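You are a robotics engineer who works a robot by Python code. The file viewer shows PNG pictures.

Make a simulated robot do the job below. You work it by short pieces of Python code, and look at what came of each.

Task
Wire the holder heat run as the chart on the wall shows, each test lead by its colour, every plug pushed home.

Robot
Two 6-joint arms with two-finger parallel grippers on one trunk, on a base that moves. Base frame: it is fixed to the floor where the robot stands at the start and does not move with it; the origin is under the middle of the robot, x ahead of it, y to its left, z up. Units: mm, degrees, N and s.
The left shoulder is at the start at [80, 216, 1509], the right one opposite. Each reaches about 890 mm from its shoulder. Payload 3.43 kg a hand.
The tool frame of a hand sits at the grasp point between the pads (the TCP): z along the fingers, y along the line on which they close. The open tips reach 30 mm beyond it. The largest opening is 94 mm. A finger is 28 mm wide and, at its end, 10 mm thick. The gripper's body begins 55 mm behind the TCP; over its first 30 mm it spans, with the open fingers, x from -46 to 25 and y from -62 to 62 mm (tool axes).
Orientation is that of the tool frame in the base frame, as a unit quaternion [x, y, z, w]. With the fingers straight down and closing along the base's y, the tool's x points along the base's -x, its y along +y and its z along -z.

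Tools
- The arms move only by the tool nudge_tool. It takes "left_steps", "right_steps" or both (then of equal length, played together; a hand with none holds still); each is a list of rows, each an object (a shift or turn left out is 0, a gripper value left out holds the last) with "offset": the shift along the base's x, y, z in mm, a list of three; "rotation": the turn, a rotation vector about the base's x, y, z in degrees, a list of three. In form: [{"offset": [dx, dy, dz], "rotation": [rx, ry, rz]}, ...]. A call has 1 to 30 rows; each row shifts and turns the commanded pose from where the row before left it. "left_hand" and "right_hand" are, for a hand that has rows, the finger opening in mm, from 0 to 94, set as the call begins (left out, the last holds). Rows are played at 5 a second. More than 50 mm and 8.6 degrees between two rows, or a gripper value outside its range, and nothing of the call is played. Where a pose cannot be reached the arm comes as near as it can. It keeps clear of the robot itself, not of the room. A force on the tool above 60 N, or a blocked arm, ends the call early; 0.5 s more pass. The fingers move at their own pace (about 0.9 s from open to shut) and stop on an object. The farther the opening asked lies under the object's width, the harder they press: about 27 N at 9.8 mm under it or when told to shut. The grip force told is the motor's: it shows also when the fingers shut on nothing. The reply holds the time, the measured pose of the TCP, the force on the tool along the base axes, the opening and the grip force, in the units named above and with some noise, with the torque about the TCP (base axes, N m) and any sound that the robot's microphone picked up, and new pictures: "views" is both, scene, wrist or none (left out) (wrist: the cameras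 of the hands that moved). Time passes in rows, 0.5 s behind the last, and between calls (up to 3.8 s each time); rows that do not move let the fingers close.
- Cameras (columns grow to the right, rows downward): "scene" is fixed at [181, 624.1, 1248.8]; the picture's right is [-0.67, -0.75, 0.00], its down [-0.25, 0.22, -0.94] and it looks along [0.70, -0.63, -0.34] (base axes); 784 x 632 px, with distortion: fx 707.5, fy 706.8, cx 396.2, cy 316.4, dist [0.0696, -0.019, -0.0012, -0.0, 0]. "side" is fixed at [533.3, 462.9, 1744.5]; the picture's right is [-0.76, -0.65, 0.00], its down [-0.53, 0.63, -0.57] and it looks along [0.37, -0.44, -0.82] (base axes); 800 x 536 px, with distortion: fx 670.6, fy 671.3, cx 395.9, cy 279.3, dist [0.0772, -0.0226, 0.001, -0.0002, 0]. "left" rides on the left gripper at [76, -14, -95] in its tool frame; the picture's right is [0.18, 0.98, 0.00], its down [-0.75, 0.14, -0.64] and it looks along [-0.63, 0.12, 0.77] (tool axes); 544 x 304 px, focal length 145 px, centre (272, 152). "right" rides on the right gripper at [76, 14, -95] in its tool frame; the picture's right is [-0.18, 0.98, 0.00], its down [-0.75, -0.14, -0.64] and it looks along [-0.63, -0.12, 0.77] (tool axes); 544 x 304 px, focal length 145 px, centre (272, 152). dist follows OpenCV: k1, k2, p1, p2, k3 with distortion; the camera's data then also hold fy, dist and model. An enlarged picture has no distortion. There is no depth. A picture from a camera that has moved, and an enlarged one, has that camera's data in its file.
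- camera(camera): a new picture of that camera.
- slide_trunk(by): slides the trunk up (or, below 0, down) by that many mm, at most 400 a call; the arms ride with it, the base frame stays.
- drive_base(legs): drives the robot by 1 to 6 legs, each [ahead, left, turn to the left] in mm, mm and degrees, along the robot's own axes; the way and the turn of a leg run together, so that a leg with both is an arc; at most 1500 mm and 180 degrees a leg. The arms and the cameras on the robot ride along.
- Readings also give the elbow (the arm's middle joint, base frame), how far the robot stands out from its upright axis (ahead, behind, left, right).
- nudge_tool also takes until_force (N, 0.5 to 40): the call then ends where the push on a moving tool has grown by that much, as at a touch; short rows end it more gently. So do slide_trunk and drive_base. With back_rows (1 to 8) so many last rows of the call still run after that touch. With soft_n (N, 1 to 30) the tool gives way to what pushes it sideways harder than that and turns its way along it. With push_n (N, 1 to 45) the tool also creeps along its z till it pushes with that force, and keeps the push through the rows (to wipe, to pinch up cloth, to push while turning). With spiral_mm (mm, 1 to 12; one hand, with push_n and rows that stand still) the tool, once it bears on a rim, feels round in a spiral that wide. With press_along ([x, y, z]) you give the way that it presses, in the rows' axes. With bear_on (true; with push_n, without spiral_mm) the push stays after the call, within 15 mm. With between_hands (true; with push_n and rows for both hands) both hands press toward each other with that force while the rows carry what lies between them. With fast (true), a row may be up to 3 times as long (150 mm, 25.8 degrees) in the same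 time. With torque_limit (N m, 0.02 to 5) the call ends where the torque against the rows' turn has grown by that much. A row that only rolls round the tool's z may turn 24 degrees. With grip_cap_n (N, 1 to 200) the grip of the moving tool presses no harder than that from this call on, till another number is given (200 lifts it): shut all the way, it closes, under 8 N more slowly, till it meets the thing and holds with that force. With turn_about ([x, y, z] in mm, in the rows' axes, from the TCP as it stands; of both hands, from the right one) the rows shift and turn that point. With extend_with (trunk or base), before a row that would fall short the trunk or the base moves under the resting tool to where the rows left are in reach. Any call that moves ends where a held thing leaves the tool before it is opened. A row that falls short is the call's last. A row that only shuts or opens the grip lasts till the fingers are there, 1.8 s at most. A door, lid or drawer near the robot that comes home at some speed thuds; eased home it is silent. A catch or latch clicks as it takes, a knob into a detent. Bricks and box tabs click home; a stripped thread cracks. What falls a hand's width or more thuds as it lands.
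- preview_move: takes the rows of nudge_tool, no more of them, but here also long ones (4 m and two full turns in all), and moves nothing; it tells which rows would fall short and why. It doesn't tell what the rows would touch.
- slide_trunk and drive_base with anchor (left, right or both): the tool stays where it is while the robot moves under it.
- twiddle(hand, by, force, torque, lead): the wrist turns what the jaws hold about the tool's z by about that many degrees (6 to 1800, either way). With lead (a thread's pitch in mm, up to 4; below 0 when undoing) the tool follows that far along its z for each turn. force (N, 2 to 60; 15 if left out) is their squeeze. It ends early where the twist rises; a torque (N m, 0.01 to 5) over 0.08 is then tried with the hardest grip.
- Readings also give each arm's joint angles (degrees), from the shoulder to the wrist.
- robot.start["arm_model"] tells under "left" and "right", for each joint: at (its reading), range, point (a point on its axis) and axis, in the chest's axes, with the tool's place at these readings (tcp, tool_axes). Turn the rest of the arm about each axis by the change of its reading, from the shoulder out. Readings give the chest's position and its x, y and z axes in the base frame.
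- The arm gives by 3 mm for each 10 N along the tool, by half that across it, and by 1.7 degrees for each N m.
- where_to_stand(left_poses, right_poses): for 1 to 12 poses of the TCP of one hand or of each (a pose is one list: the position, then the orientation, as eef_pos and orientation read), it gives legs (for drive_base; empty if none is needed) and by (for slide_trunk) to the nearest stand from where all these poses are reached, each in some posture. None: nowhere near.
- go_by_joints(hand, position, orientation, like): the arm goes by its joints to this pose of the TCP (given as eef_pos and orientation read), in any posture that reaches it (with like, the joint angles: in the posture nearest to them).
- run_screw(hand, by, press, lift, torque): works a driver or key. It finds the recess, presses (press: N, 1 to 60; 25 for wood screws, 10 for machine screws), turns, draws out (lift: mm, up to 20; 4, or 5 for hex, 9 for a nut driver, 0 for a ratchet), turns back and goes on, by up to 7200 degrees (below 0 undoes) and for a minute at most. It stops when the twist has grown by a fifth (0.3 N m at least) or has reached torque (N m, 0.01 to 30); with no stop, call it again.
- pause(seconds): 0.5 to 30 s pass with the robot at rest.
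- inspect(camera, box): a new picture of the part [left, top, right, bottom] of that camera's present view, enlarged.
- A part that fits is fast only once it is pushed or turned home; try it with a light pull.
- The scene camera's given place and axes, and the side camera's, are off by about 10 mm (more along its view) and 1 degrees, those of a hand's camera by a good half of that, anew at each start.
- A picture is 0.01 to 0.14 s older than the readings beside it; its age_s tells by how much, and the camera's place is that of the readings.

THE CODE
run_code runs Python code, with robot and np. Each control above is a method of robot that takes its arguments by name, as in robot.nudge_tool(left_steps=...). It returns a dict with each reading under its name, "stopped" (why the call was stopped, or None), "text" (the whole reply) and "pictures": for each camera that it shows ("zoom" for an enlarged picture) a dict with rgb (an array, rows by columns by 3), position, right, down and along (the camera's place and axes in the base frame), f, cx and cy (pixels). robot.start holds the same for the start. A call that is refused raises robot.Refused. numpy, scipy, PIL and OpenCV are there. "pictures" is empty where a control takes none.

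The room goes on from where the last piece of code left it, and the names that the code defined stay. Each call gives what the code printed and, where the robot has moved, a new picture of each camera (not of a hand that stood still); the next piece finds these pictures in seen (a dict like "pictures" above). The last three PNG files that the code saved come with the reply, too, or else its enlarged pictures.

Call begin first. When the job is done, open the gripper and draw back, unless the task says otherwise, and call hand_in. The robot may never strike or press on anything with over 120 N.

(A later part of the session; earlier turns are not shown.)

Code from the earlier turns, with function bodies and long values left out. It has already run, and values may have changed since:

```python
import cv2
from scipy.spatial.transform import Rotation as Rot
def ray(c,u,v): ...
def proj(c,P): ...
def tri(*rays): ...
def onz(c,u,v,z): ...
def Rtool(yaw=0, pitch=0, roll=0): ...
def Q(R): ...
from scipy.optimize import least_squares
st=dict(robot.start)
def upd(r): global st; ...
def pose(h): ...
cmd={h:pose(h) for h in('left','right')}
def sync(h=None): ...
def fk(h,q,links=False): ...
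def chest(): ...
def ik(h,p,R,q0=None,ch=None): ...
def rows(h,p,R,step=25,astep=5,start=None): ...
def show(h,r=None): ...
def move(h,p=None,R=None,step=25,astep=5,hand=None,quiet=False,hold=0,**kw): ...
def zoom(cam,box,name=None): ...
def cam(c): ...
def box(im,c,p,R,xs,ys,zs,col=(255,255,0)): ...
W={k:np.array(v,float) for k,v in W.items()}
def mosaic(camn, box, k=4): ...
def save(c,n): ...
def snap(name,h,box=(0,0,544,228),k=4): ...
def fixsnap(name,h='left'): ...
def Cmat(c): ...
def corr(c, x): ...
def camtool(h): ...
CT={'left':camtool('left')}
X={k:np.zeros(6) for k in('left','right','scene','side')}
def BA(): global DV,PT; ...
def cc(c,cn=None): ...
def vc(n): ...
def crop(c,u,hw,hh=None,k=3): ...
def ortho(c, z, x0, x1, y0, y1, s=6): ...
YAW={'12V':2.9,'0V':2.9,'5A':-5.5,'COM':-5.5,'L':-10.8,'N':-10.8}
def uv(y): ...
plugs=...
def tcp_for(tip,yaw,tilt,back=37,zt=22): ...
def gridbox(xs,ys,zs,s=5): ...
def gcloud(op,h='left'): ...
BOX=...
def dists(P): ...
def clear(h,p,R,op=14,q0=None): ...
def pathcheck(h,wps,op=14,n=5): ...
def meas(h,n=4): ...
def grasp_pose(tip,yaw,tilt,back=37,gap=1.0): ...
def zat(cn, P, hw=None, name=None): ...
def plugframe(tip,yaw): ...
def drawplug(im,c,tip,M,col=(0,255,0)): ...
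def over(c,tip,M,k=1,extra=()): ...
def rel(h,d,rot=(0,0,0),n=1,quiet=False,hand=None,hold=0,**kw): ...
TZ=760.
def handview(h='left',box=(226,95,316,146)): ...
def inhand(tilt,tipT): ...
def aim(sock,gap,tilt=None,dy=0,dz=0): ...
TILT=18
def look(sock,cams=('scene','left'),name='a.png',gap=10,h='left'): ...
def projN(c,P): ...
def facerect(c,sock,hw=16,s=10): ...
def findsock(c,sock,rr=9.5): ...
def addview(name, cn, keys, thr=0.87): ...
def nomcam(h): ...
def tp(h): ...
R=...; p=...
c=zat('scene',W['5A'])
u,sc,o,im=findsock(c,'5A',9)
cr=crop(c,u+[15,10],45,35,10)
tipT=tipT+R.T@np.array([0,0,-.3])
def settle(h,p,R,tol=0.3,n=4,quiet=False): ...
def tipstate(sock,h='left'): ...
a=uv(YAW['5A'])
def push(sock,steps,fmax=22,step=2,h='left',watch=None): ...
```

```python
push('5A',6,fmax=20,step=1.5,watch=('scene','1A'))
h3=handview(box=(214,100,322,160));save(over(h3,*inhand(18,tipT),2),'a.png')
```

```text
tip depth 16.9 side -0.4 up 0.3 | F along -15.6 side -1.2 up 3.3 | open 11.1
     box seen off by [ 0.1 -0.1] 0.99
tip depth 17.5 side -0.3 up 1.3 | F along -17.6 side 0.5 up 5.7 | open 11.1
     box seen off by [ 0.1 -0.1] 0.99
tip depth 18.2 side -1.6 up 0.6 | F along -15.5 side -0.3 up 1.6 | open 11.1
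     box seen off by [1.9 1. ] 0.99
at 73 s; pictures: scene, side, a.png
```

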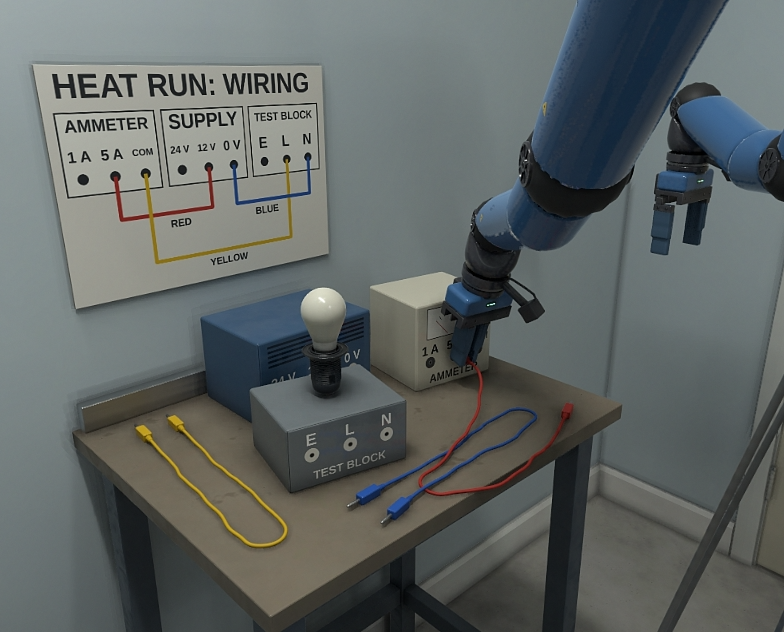

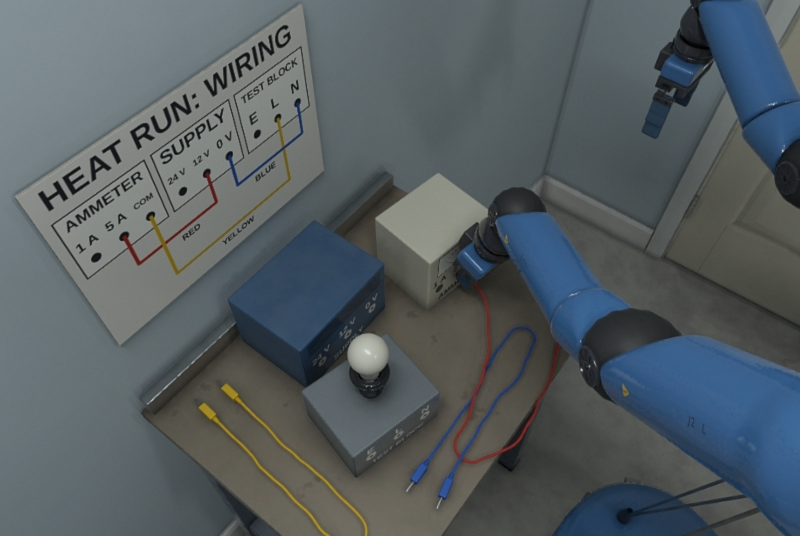

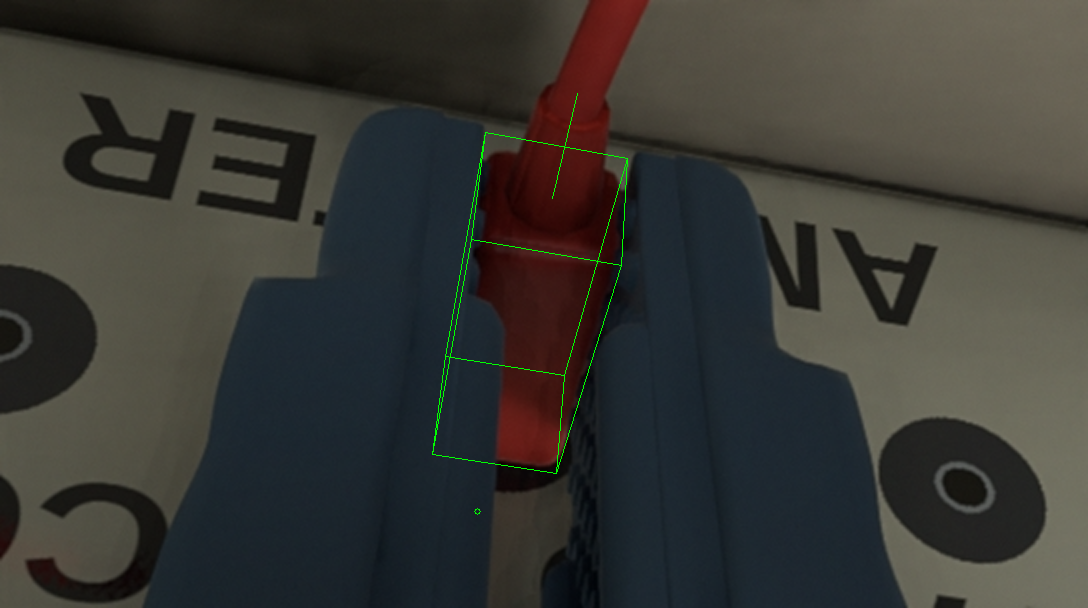

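```python
rel('left',-a*2,n=2,hold=2,quiet=True);tipstate('5A')
rel('left',[0,0,0],hand=26,hold=3)
rel('left',-a*14+[0,0,45],n=6)
c1=zat('scene',W['5A']-a*15);c2=zat('left',W['5A']-a*15)
save(c1,'a.png');save(over(c2,None,None,2),'b.png')
```

```text
tip depth 18.2 side -1.6 up 0.6 | F along -11.8 side -1.2 up -1.5 | open 11.1
left t 76.3 p [ 861.9 -114.9  832.3] z [ 28.6  -2.4 -95.8] F [0.4, 0.4, -0.1] T [0.01, 0.01, 0.01] open 25.9 grip 0.0 q [-36.5, 35.5, 0.0, 39.8, -9.9, -61.3, 34.8] 
    ["left joints allow a turn about the tool's z of: [200.0, -130.0]"]
left t 77.9 p [ 853.8 -113.3  880. ] z [ 30.5  -3.3 -95.2] F [-0.3, 0.0, 0.1] T [-0.02, -0.02, 0.0] open 25.9 grip 0.1 q [-37.1, 29.8, 0.0, 58.4, -9.7, -73.0, 33.3] 
    ["left joints allow a turn about the tool's z of: [200.0, -130.0]"]
at 78 s; pictures: scene, left, side, a.png, b.png
```

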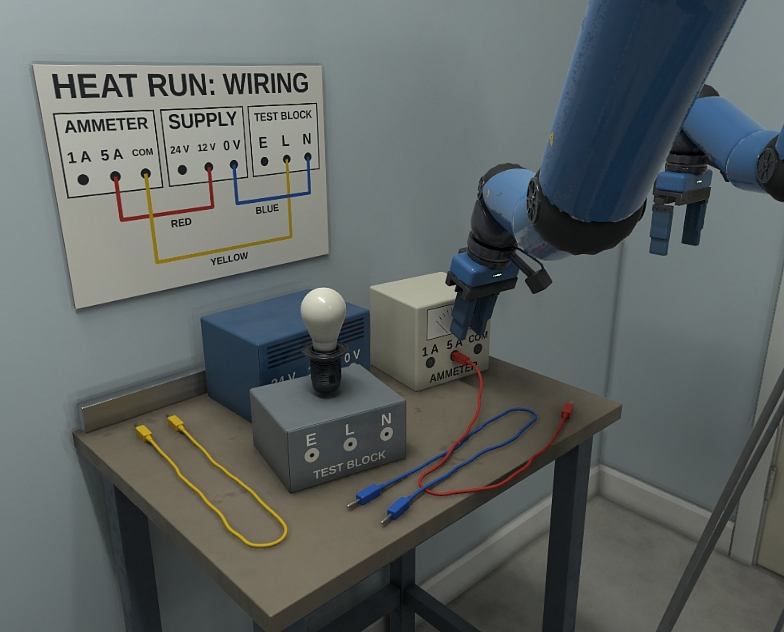

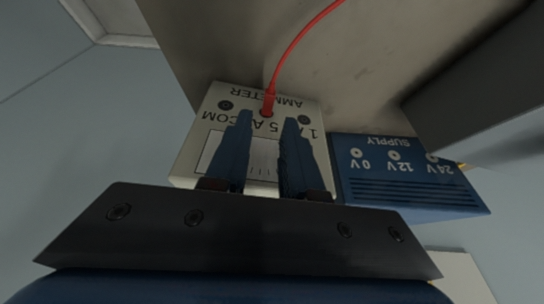

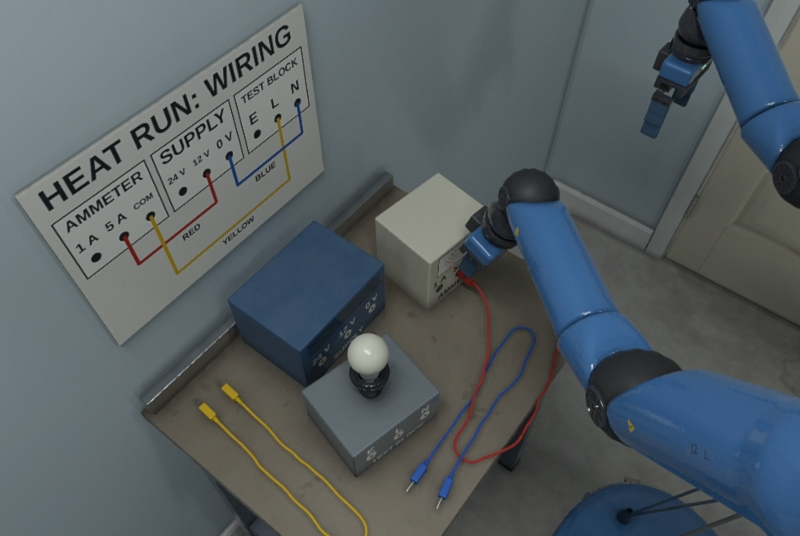

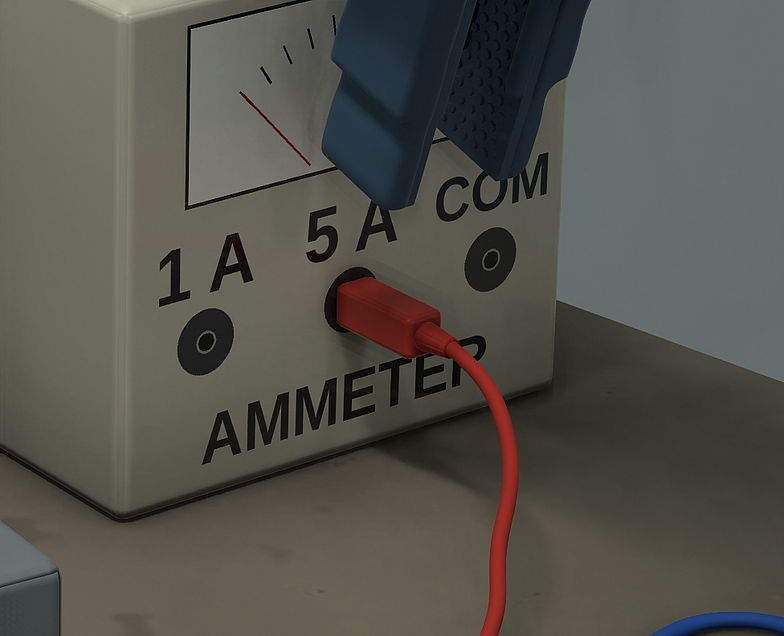

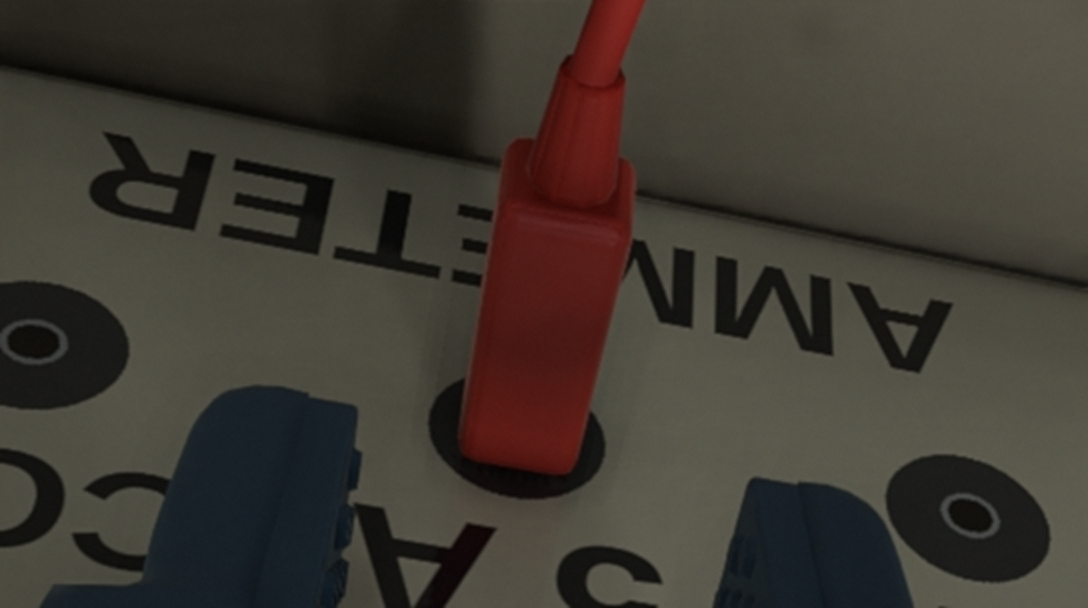

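```python
GROUP={'amm':['1A','5A','COM'],'block':['E','L','N'],'supply':['24V','12V','0V']}
W0={k:v.copy() for k,v in W.items()};YAW0=dict(YAW)
def refit(bx,use,thr=.9,iters=1):
  ks=GROUP[bx]
  for it in range(iters):
    ob=[]
    for cn,k in use:
        c=zat(cn,W[k]);u,sc,o,_=findsock(c,k,9)
        print(' ',cn,k,round(sc,2),np.array(o))
        if sc>thr: ob.append((c,k,u,1 if cn in('scene','side') else .3))
    m=W[ks[1]].copy()
    def T(x,k): return m+[x[0],x[1],0]+Rot.from_euler('z',x[2],degrees=True).apply(W[k]-m)
    s=least_squares(lambda x:np.r_[np.concatenate([w*(proj(c,T(x,k))-u) for c,k,u,w in ob]),x*[.02,.02,.1]],np.zeros(3))
    new={k:T(s.x,k) for k in ks}
    for k in ks: W[k]=new[k];YAW[k]+=s.x[2]
    BOX[bx][0]=W[ks[1]][:2].copy();BOX[bx][1]=YAW[ks[1]]
    print(bx,'moved',s.x,'total',W[ks[1]]-W0[ks[1]],round(YAW[ks[1]]-YAW0[ks[1]],1),'res',np.abs(s.fun[:-3]).max().round(1))
refit('amm',[('scene','1A'),('scene','COM'),('side','1A'),('left','1A'),('left','COM')])
def seat(sock,cams):
    a=uv(YAW[sock]);tip,M=plugframe(W[sock]+a*18,YAW[sock]);ims=[]
    for cn in cams:
        c=zat(cn,W[sock]-a*15);u=proj(c,W[sock]-a*15);d=np.linalg.norm(c['position']-W[sock]);hw=38*c['f']/d
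        cr=crop(c,u,hw,hw*.75,400/hw);im=cr['rgb'].copy();im=np.clip(im*1.5,0,255).astype(np.uint8)
        box(im,cr,tip,M,(-48,-18),(-6,6),(-6,6),(0,255,0));ims.append(cv2.resize(im,(800,600)))
    return np.hstack(ims)
save(seat('5A',['scene','left']),'a.png')
```

```text
scene 1A 0.99 [1.9 1. ]
  scene COM 0.99 [1.9 0.7]
  side 1A 0.99 [2.6 4.2]
  left 1A 0.93 [-1.   1.7]
  left COM 0.99 [-0.2  1.2]
amm moved [ 1.7  0.2 -0.2] total [1.7 0.2 0. ] -0.2 res 1.5
at 78 s; pictures: a.png
```

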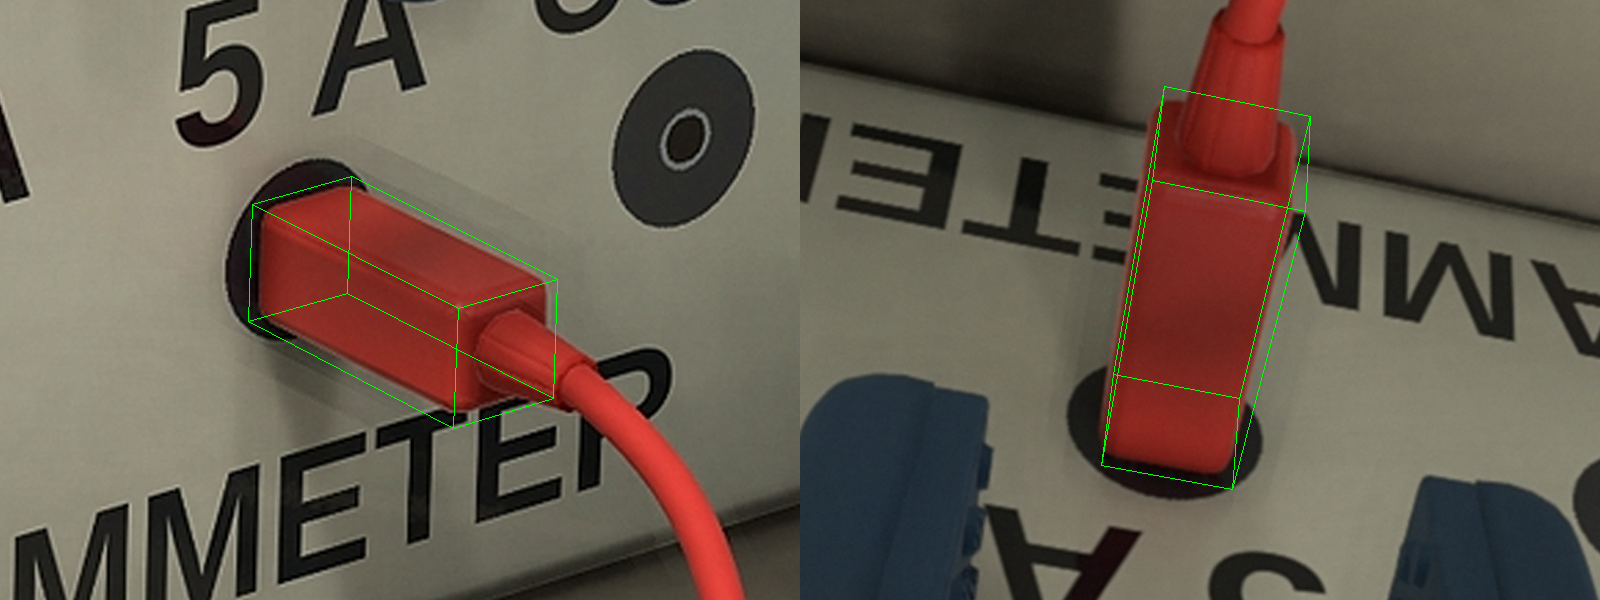

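```python
cmd['left']=(tp('left')[0],Rtool(YAW0['5A'],18))
plugs['b2']=(np.array([674.8,206.3,766]),106.0);plugs['b1']=(np.array([724.1,219.5,766]),95.3)
pg,Rg=grasp_pose(*plugs['b2'],18)
wps=[([790,-70,910],Rtool(5,18)),([705,60,900],Rtool(60,18)),(pg+[0,0,50],Rg),(pg,Rg)];pathcheck('left',wps,30)
```

```text
[790 -70 910] {'fing': ('amm', 26.3), 'fing2': ('amm', 26.3), 'body': ('amm', 63.0), 'cam': ('amm', 132.3), 'arm': ('amm', 154), 'ik': 0, 'q5': -88}
[705  60 900] {'fing': ('block', 50.5), 'fing2': ('block', 50.5), 'body': ('bulb', 109.2), 'cam': ('block', 176.4), 'arm': ('bulb', 168), 'ik': 0, 'q5': -104}
[687.5 162.1 843.7] {'fing': ('block', 37.4), 'fing2': ('block', 37.4), 'body': ('block', 51.8), 'cam': ('block', 52.6), 'arm': ('bulb', 71), 'ik': 0, 'q5': -104}
[687.5 162.1 793.7] {'fing': ('table', 0.8), 'fing2': ('block', 45.8), 'body': ('block', 24.4), 'cam': ('block', 21.1), 'arm': ('bulb', 59), 'ik': 0, 'q5': -102}
at 78 s; pictures: none, as the robot has not moved
```

```python
move('left',*wps[0],quiet=True);move('left',*wps[1],quiet=True);move('left',pg+[0,0,30],Rg,hand=30)
print(tp('left')[0]-cmd['left'][0],pose('left')[0]-cmd['left'][0])
def plugcheck(n,cams=('scene','left'),name='a.png'):
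    tip,M=plugframe(*plugs[n]);ims=[]
    for cn in cams:
        c=zat(cn,tip-M[:,0]*28);u=proj(c,tip-M[:,0]*28);d=np.linalg.norm(c['position']-tip);hw=42*c['f']/d
        cr=crop(c,u,hw,hw*.75,400/hw);im=np.clip(cr['rgb']*1.4,0,255).astype(np.uint8);drawplug(im,cr,tip,M);ims.append(cv2.resize(im,(800,600)))
    save(np.hstack(ims),name)
plugcheck('b2')
```

```text
left t 84.2 p [688.3 159.4 824.2] z [ -8.9  29.3 -95.2] F [0.7, 0.3, 0.1] T [0.04, -0.01, 0.02] open 29.8 grip 0.0 q [-18.6, 0.0, 0.0, 90.1, -14.6, -100.5, 123.9] 
    ["left joints allow a turn about the tool's z of: [290.0, -40.0]"]
[ 0.4 -2.8  0.3] [ 0.8 -2.7  0.5]
at 84 s; pictures: scene, left, side, a.png
```

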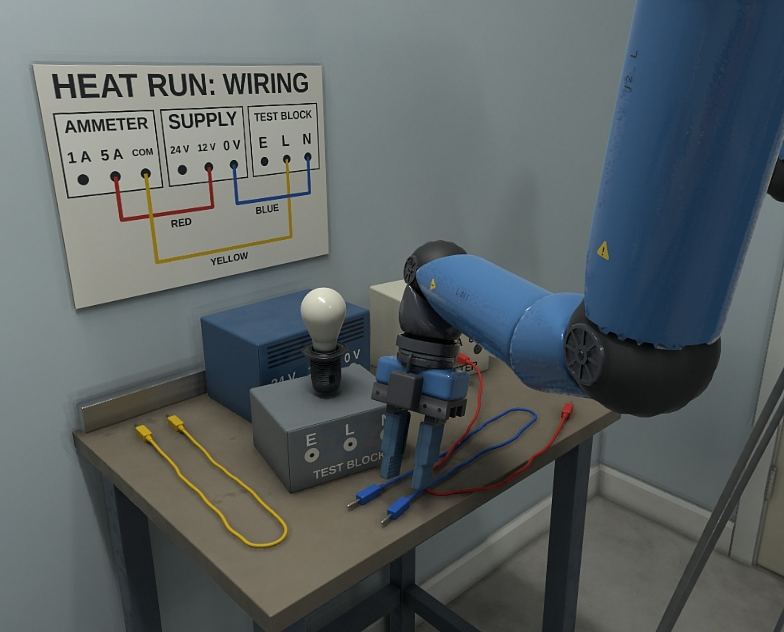

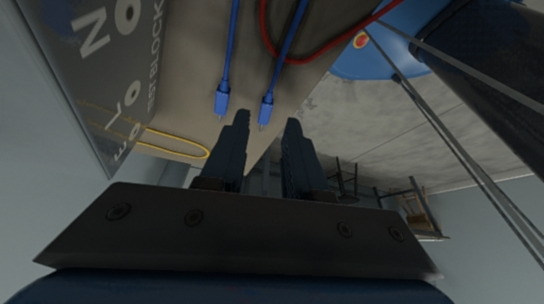

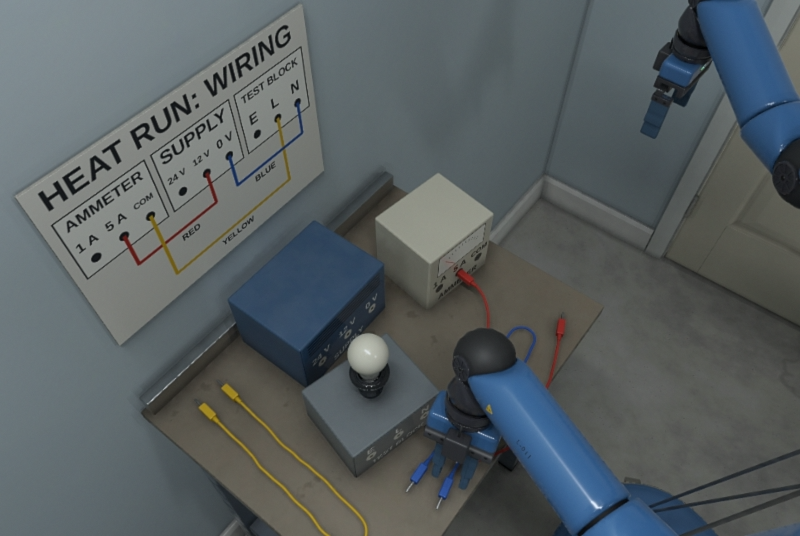

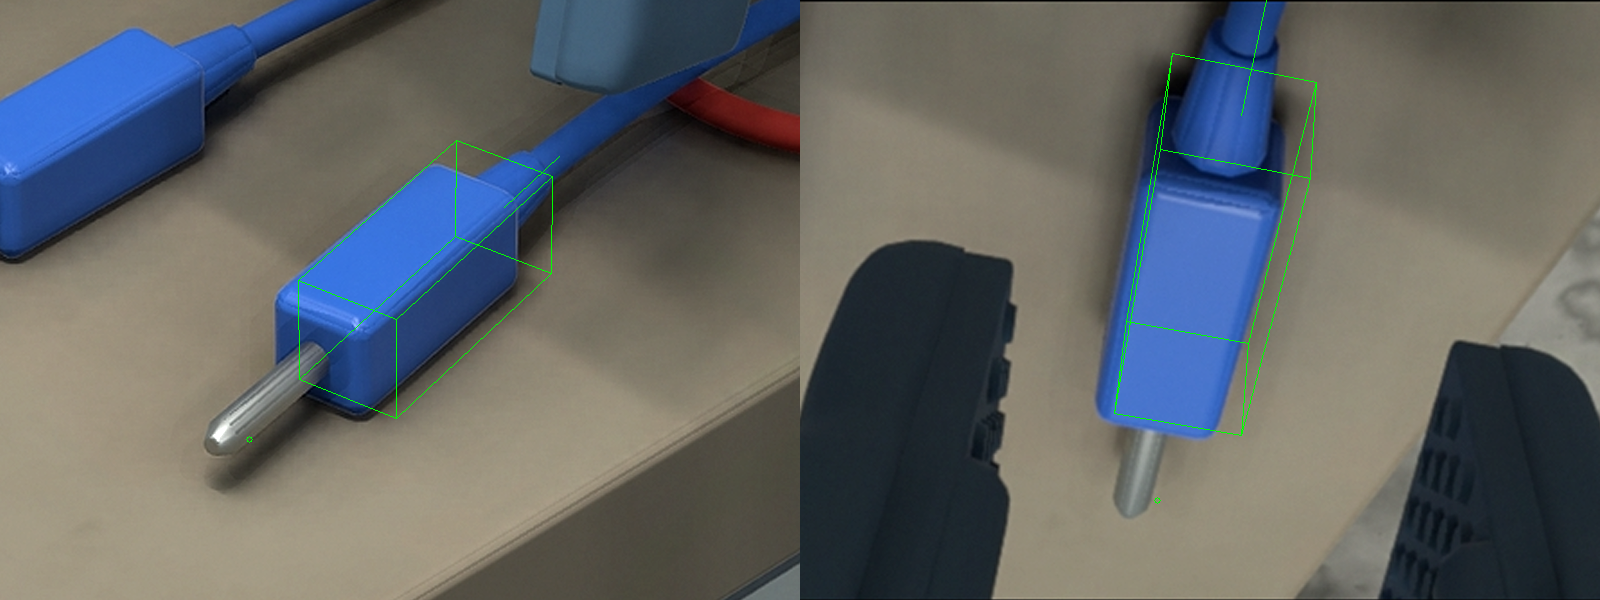

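```python
def plugcheck(n,cams=('scene','left'),name='a.png'):
    tip,M=plugframe(*plugs[n]);ims=[];plugcheck.c=[]
    for cn in cams:
        c=zat(cn,tip-M[:,0]*28);u=proj(c,tip-M[:,0]*28);d=np.linalg.norm(c['position']-tip);hw=42*c['f']/d
        cr=crop(c,u,hw,hw*.75,400/hw);im=np.clip(cr['rgb']*1.4,0,255).astype(np.uint8);drawplug(im,cr,tip,M);ims.append(cv2.resize(im,(800,600)));plugcheck.c.append(cr)
    if name: save(np.hstack(ims),name)
def plugfix(n,pts):
    # pts: per camera (tip pixel, sleeve end pixel) in the side-by-side picture
    T=[];E=[]
    for i,(c,pp) in enumerate(zip(plugcheck.c,pts)):
        if pp is None: continue
        t,e=pp;T.append(onz(c,t[0]-800*i,t[1],765.7));E.append(onz(c,e[0]-800*i,e[1],765.7));print(T[-1],E[-1],np.linalg.norm(T[-1]-E[-1]).round(1))
    t=np.mean(T,0);d=t-np.mean(E,0);plugs[n]=(t,float(np.degrees(np.arctan2(d[1],d[0]))));print(plugs[n])
plugcheck('b2',name=None);plugfix('b2',[((212,447),(538,166)),((1130,514),(1249,35))])
def bias(h):
    # where the tool is, from both noisy readings, against the bookkeeping
    return (tp(h)[0]+pose(h)[0])/2-cmd[h][0]
def goavg(h,pts,R,step=8,hand=None):
    # pass through pts, then take out the mean tracking bias
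    bs=[];rs=[]
    for p in pts:
        move(h,p,R,step=step,hand=hand,quiet=True);pm,Rm=tp(h);bs.append((pm+pose(h)[0])/2-cmd[h][0]);rs.append(Rot.from_matrix(Rm@R.T).as_rotvec(degrees=True))
    b=np.mean(bs,0);rb=np.mean(rs,0);print('bias',b,'sd',np.std(bs,0),'rot',rb)
    upd(robot.nudge_tool(**{h+'_steps':[{'offset':(-b).tolist(),'rotation':(-rb).tolist()}]}))
def grasp(n,tilt,h='left',op=28):
    global tipT,TILT
    pg,Rg=grasp_pose(*plugs[n],tilt);TILT=tilt
    goavg(h,[pg+[0,0,z] for z in(26,22,18)],Rg,hand=op)
    move(h,pg+[0,0,5],Rg,step=6,quiet=True)
    r=rel(h,[0,0,-10],n=10,until_force=2.5,quiet=True)
    p=(tp(h)[0]+pose(h)[0])/2;print('touch at',p,'planned',pg,'corner z',(p+Rg@[13.5,0,30])[2].round(1))
    if not r['stopped'] or abs((p+Rg@[13.5,0,30])[2]-TZ)>2.5: print('unexpected');return
    rel(h,[0,0,.8],quiet=True);rel(h,[0,0,0],hand=0,hold=3)
    p=(p+[0,0,.8]+tp(h)[0]+pose(h)[0])/3;p[2]=pg[2]-.2;cmd[h]=(p,Rg)
    tipT=Rg.T@(np.r_[plugs[n][0][:2],765.7]-p);tipT[1]=0;print('tipT',tipT)
    rel(h,[0,0,25],n=4)
    save(over(handview(h,box=(214,100,322,160)),*inhand(tilt,tipT),2),'a.png')
grasp('b2',18)
```

```text
[676.6 209.7 765.7] [691.5 152.2 765.7] 59.4
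[676.2 210.2 765.7] [690.6 153.6 765.7] 58.3
(array([676.4, 209.9, 765.7]), 104.40320521407645)
bias [ 0.6 -1.2  0.6] sd [0.1 0.8 0.7] rot [0.1 0.2 0.3]
left t 90.0 p [687.9 164.8 792.1] z [ -7.7  30.3 -95. ] F [0.9, 0.1, 1.3] T [-0.02, -0.01, 0.02] open 27.8 grip 0.0 q [-18.1, 0.3, 0.0, 84.0, -15.1, -94.2, 122.9] STOP stopped in row 8 (left hand): the force on the tool changed by as much as was asked; the commanded pose now lies on the row's line, as far along as the tool got
    ["left joints allow a turn about the tool's z of: [290.0, -50.0]", "stopped in row 8 (left hand): the force on the tool changed by as much as was asked; the commanded pose now lies on the row's line, as far along as the tool got"]
touch at [688.1 165.2 792.2] planned [687.8 165.4 793.7] corner z 759.5
left t 91.7 p [688.5 164.3 794.6] z [ -7.8  29.8 -95.1] F [0.0, 0.1, -0.8] T [0.03, 0.0, 0.0] open 11.0 grip 26.8 q [-18.1, 0.3, 0.0, 84.3, -15.1, -94.4, 122.8] 
    ["left joints allow a turn about the tool's z of: [290.0, -50.0]"]
tipT [-35.6   0.   40.8]
left t 92.8 p [689.8 163.6 819.3] z [ -7.7  30.  -95.1] F [0.4, 0.5, 0.7] T [0.0, -0.02, 0.01] open 11.0 grip 27.1 q [-18.1, -0.4, 0.0, 89.5, -15.2, -98.9, 121.7] 
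    ["left joints allow a turn about the tool's z of: [290.0, -50.0]"]
at 93 s; pictures: scene, left, side, a.png
```

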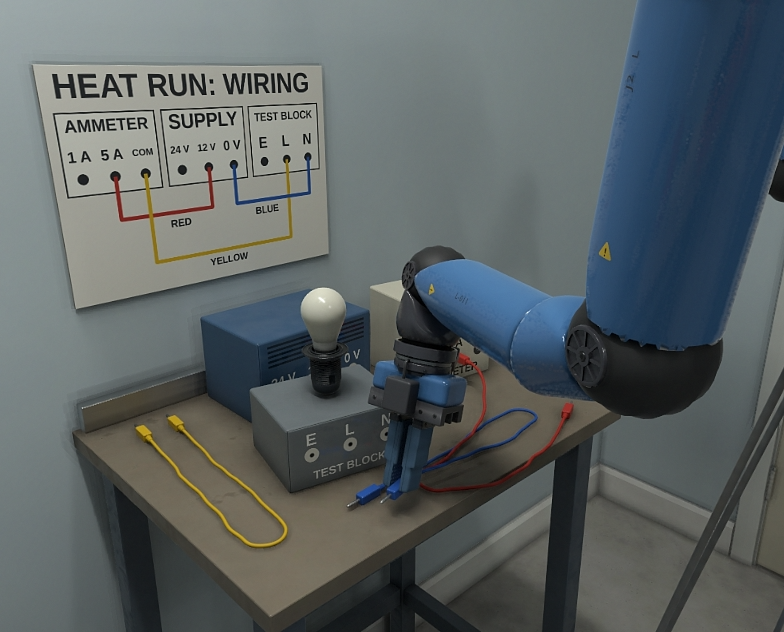

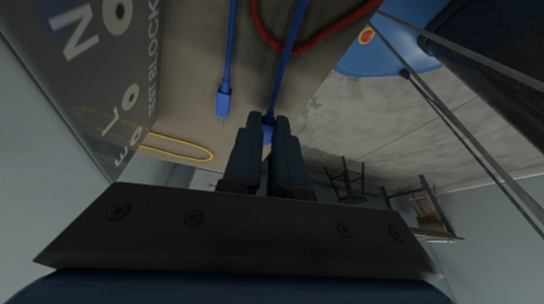

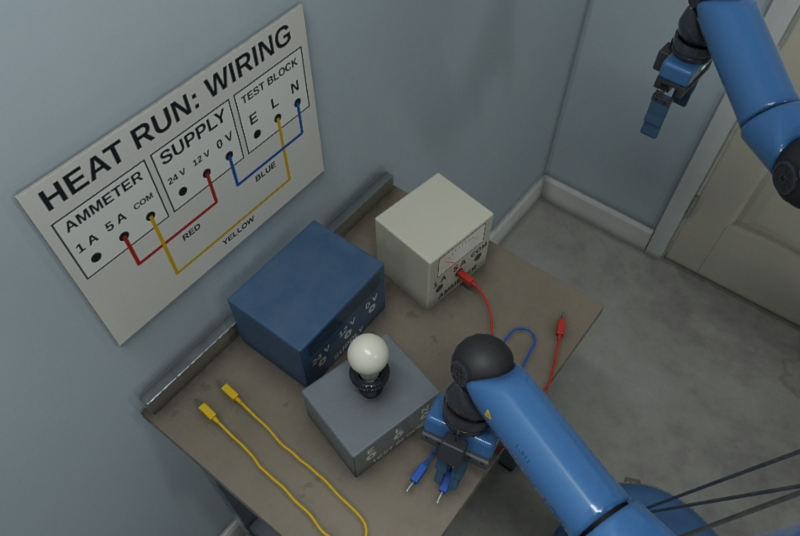

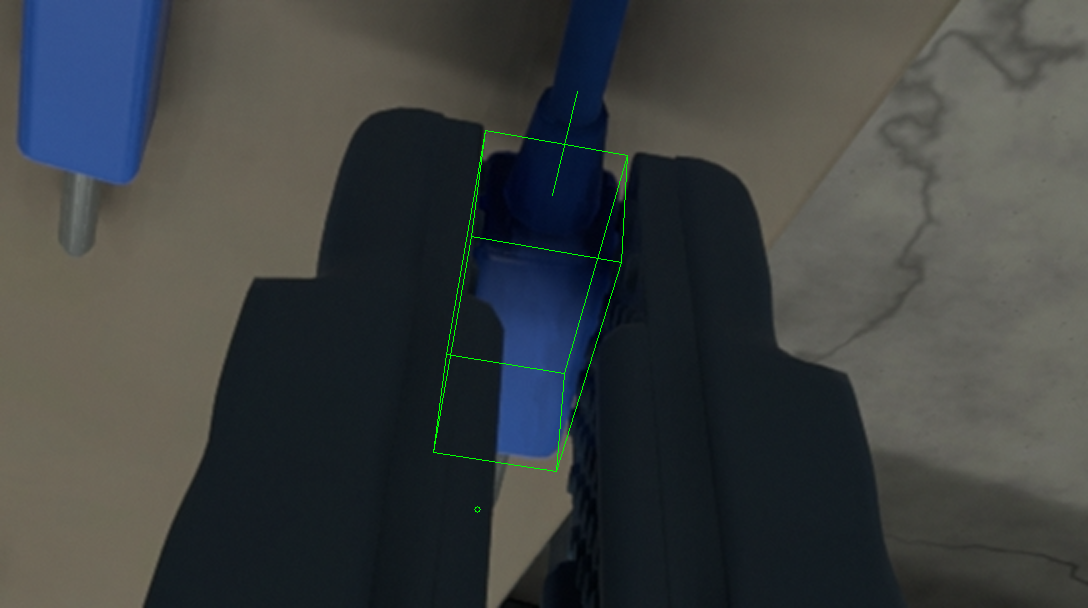

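```python
tipT=np.array([-35.7,0,40.6])
wps=[([692,130,865],Rtool(95,18)),([735,55,895],Rtool(55,18)),([810,22,880],Rtool(15,18)),(aim('0V',35)[0]+[0,0,15],aim('0V',35)[1])];pathcheck('left',wps+[aim('0V',5),aim('0V',-18)])
for w in wps: move('left',*w,step=14,astep=4)
```

```text
[692 130 865] {'fing': ('table', 34.9), 'fing2': ('block', 53.1), 'body': ('block', 37.8), 'cam': ('block', 43.5), 'arm': ('bulb', 69), 'ik': 0, 'q5': -106}
[735  55 895] {'fing': ('block', 27.5), 'fing2': ('block', 27.5), 'body': ('bulb', 71.0), 'cam': ('block', 105.8), 'arm': ('bulb', 112), 'ik': 0, 'q5': -105}
[810  22 880] {'fing': ('block', 32.8), 'fing2': ('block', 32.8), 'body': ('bulb', 67.3), 'cam': ('block', 129.2), 'arm': ('bulb', 116), 'ik': 0, 'q5': -97}
[871.8  31.9 846.7] {'fing': ('block', 17.9), 'fing2': ('block', 17.9), 'body': ('amm', 30.5), 'cam': ('block', 78.0), 'arm': ('bulb', 60), 'ik': 0, 'q5': -82}
[901.8  33.5 831.7] {'fing': ('block', 17.3), 'fing2': ('block', 17.3), 'body': ('amm', 24.9), 'cam': ('block', 63.3), 'arm': ('bulb', 46), 'ik': 0, 'q5': -71}
[924.7  34.8 831.7] {'fing': ('supply', 6.7), 'fing2': ('supply', 6.7), 'body': ('supply', 17.1), 'cam': ('block', 58.8), 'arm': ('bulb', 43), 'ik': 0, 'q5': -65}
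left t 94.2 p [693.1 129.8 864.7] z [ -2.4  30.8 -95.1] F [0.3, -0.2, 0.4] T [0.01, 0.02, 0.0] open 11.0 grip 26.8 q [-23.9, 0.2, 0.0, 97.2, -16.3, -105.5, 116.1] 
    ["left joints allow a turn about the tool's z of: [280.0, -50.0]"]
left t 97.0 p [736.3  55.  894.6] z [ 17.8  25.3 -95.1] F [-0.3, -0.9, 0.5] T [-0.03, 0.04, 0.01] open 11.0 grip 26.5 q [-32.5, 5.6, 0.0, 96.0, -18.3, -100.3, 84.5] 
    ["left joints allow a turn about the tool's z of: [250.0, -80.0]"]
left t 99.4 p [809.7  21.6 879.9] z [ 29.9   7.6 -95.1] F [0.8, -0.2, 0.1] T [0.01, 0.05, -0.01] open 11.0 grip 27.0 q [-28.6, 12.1, 0.0, 85.1, -12.4, -84.0, 43.7] 
    ["left joints allow a turn about the tool's z of: [210.0, -120.0]"]
left t 101.0 p [871.9  31.6 847.1] z [ 31.    1.4 -95.1] F [-0.4, 0.4, -0.6] T [0.01, -0.01, 0.01] open 11.0 grip 26.8 q [-22.6, 20.0, 0.0, 68.0, -8.0, -71.8, 27.5] 
    ["left joints allow a turn about the tool's z of: [200.0, -140.0]"]
at 101 s; pictures: scene, left, side
```

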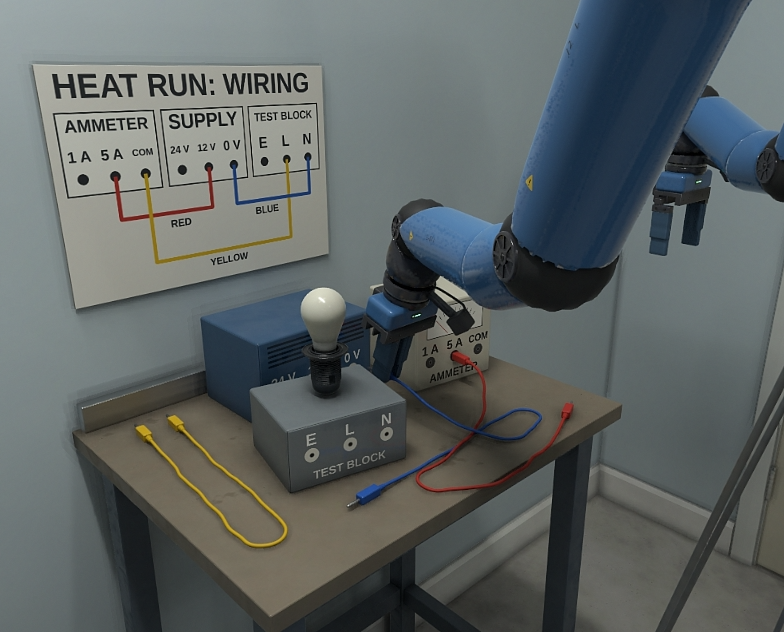

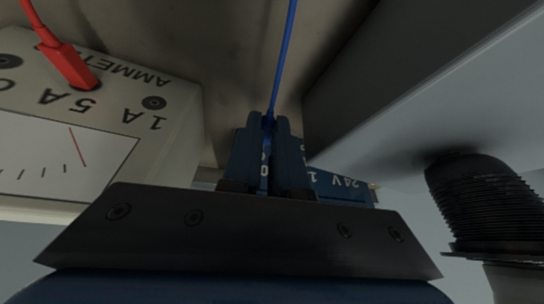

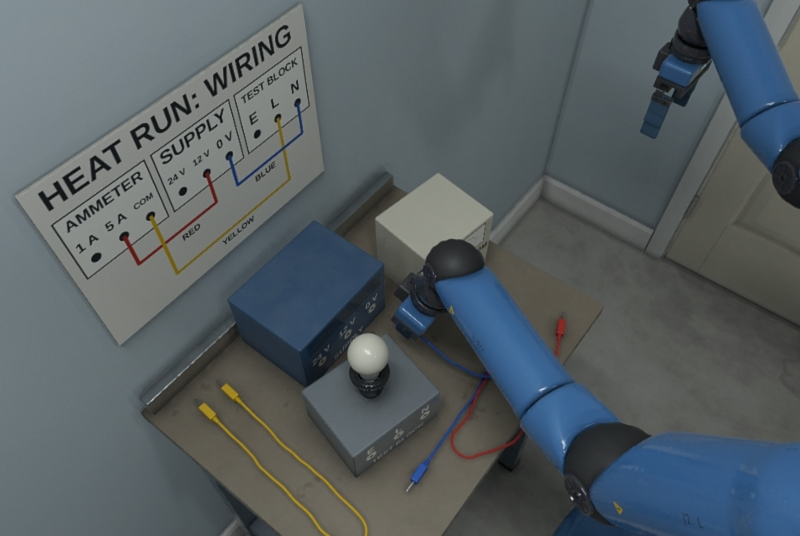

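```python
def pnp(h,keys,thr=.93):
    pm,Rm=tp(h);pe,Re=pose(h);p0=(pm+pe)/2;R0=Rot.from_matrix([Rm,Re]).mean().as_matrix();ct=corr(CT[h],X[h]);ob=[]
    for k in keys:
        c=zat(h,W[k]);u,sc,o,_=findsock(c,k,9)
        if sc>thr: ob.append((k,u,dict(ct,f=c['f'],cx=c['cx'],cy=c['cy'])))
    def f(x):
        R=Rot.from_rotvec(np.radians(x[3:])).as_matrix()@R0;p=p0+x[:3]
        return np.concatenate([x/[.6,.6,.6,.1,.1,.1]]+[(proj(c,R.T@(W[k]-p))-u)/(1.2) for k,u,c in ob])
    s=least_squares(f,np.zeros(6));print('pnp',[o[0] for o in ob],s.x[:3],'res',np.abs(s.fun).max().round(1))
    return p0+s.x[:3],Rot.from_rotvec(np.radians(s.x[3:])).as_matrix()@R0
def tipview(sock,cams,p,R,name='a.png'):
    t=p+R@tipT;a=uv(YAW[sock]);d=t-W[sock];print('tip: depth %.1f side %.1f up %.1f'%(d@a,d@uv(YAW[sock]+90),d[2]));ims=[];tipview.c=[]
    for cn in cams:
        m=(t+W[sock])/2;c=zat(cn,m);dd=np.linalg.norm(c['position']-t);hw=24*c['f']/dd
        cr=crop(c,proj(c,m),hw,hw*.75,400/hw);cr['rgb']=np.clip(cr['rgb']*1.5,0,255).astype(np.uint8);tipview.c.append(cr)
        ims.append(cv2.resize(over(cr,None,None,1,extra=[W[sock],t]),(800,600)))
    save(np.hstack(ims),name)
goavg('left',[aim('0V',g)[0] for g in(28,22,16,10)],aim('0V',0)[1])
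p,R=pnp('left',['12V','24V','1A','COM']);tipview('0V',['side','left'],p,R)
```

```text
bias [ 0.3 -0.  -0.2] sd [0.5 0.7 0.5] rot [-0.2  0.1 -0.1]
pnp ['1A'] [-0.2  0.3 -0.5] res 0.8
tip: depth -10.3 side 0.6 up -0.8
at 104 s; pictures: scene, left, side, a.png
```

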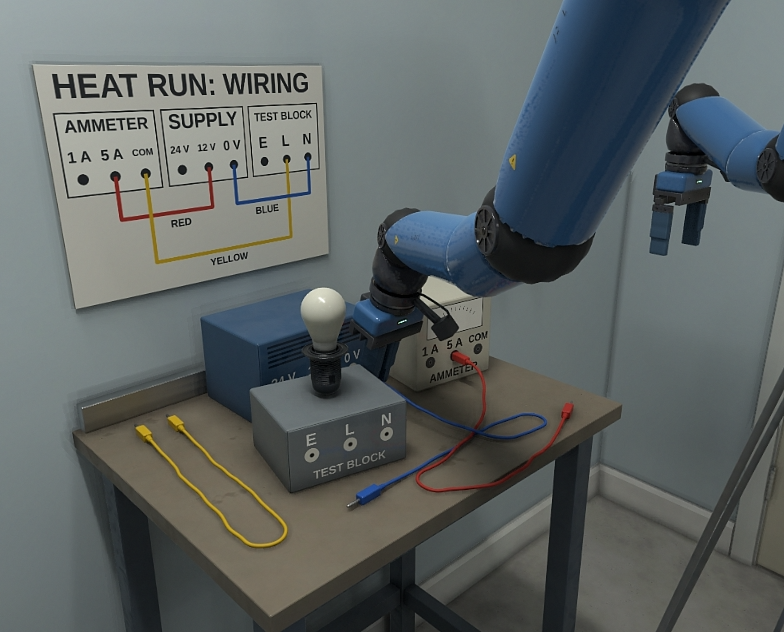

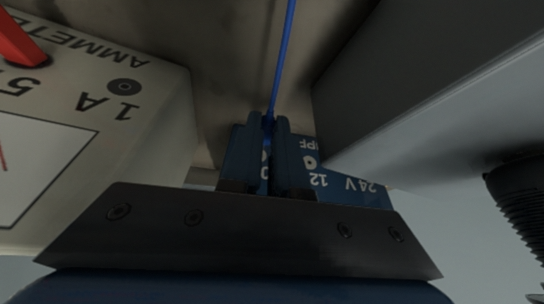

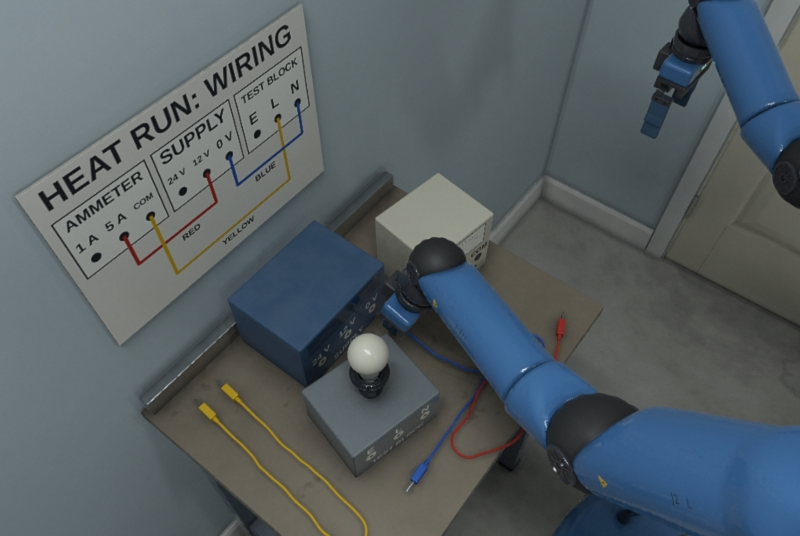

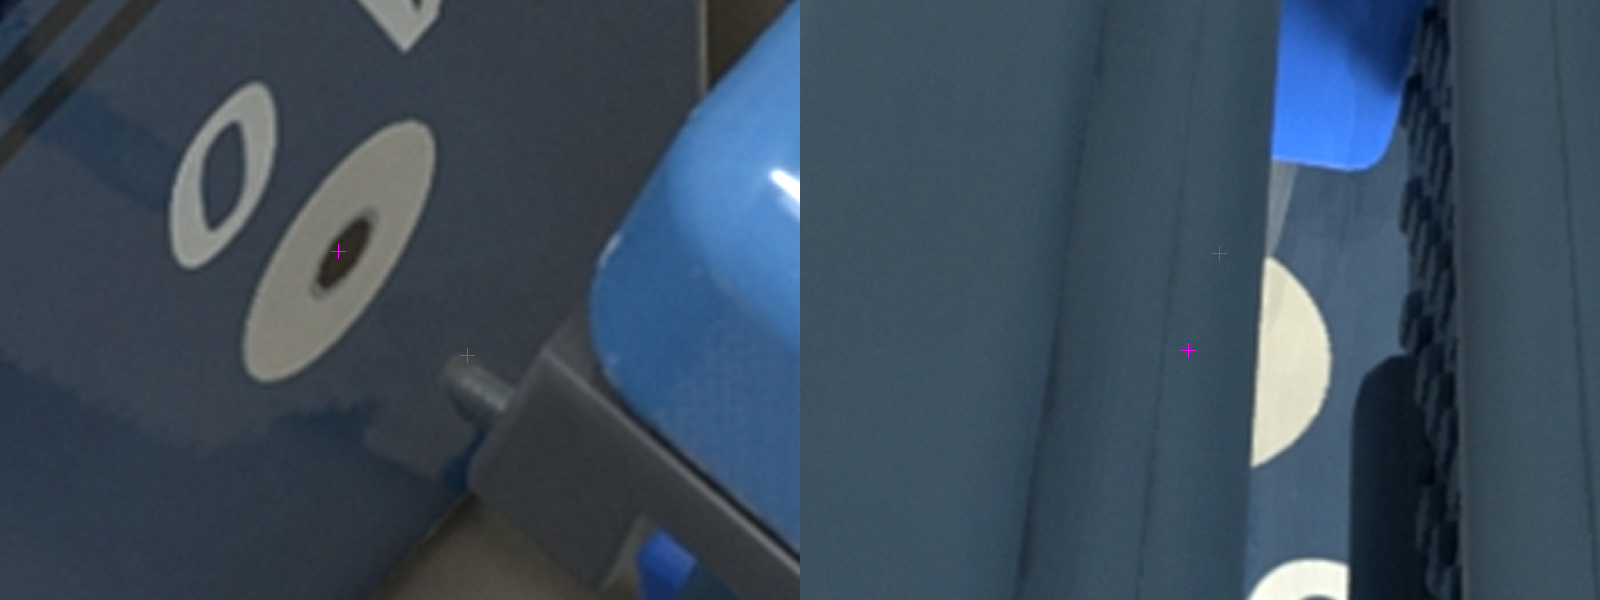

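```python
def findring(c,sock,rng=4):
    hw,s=16,10;im=facerect(c,sock,hw,s);g=cv2.GaussianBlur(cv2.cvtColor(im,cv2.COLOR_RGB2GRAY).astype(np.float32),(0,0),1.2)
    gx=cv2.Sobel(g,cv2.CV_32F,1,0)/8;gy=cv2.Sobel(g,cv2.CV_32F,0,1)/8;sg=1 if sock in GROUP['amm'] else -1
    th=np.radians(np.arange(0,360,3));ct,sn=np.cos(th),np.sin(th);o=np.arange(-rng*s,rng*s+1)
    U=(hw*s+o[None,:,None]+0*o[:,None,None]+90*ct).astype(np.float32).reshape(-1,len(th));V=(hw*s+0*o[None,:,None]+o[:,None,None]+90*sn).astype(np.float32).reshape(-1,len(th))
    a=cv2.remap(gx,U,V,cv2.INTER_LINEAR);b=cv2.remap(gy,U,V,cv2.INTER_LINEAR);rad=sg*(a*ct+b*sn);tan=np.abs(-a*sn+b*ct)
    sc=np.clip(rad-2*tan,0,None);j=sc.sum(1).argmax();cov=(sc[j]>0.35*np.percentile(sc[j],95)).mean();iy,ix=np.unravel_index(j,(len(o),len(o)))
    da,db=o[ix]/s,o[iy]/s;cv2.circle(im,(hw*s+o[ix],hw*s+o[iy]),90,(0,255,0),1)
    return np.array(projN(c,W[sock]-da*uv(YAW[sock]+90)-db*np.array([0,0,1.]))),cov,(-da,-db),im
def pnp(h,keys,thr=.22,tipobs=(),name='b.png'):
    pm,Rm=tp(h);pe,Re=pose(h);p0=(pm+pe)/2;R0=Rot.from_matrix([Rm,Re]).mean().as_matrix();ct=corr(CT[h],X[h]);ob=[];ims=[]
    for k in keys:
        c=zat(h,W[k]);u,sc,o,im=findring(c,k);ims.append(im);print(' ',k,round(sc,2),np.array(o))
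        if sc>thr: ob.append((k,u,dict(ct,f=c['f'],cx=c['cx'],cy=c['cy']),1.2 if sc>.6 else 1.8))
    if name: save(np.hstack(ims),name)
    def f(x):
        R=Rot.from_rotvec(np.radians(x[3:])).as_matrix()@R0;p=p0+x[:3]
        return np.concatenate([x/[.6,.6,.6,.1,.1,.1]]+[(proj(c,R.T@(W[k]-p))-u)/w for k,u,c,w in ob])
    s=least_squares(f,np.zeros(6));print('pnp',[o[0] for o in ob],s.x[:3],'res',s.fun[6:])
    return p0+s.x[:3],Rot.from_rotvec(np.radians(s.x[3:])).as_matrix()@R0
p,R=pnp('left',['0V','12V','1A']);tipview('0V',['side','left'],p,R)
```

```text
0V 0.32 [-0.  -0.1]
  12V 0.73 [-0.2 -0. ]
  1A 1.0 [0.4 0.3]
pnp ['0V', '12V', '1A'] [-1.   1.1  0.4] res [ 0.3  0.6  0.7  0.4 -0.  -0.5]
tip: depth -11.1 side 1.5 up 0.1
at 104 s; pictures: b.png, a.png
```

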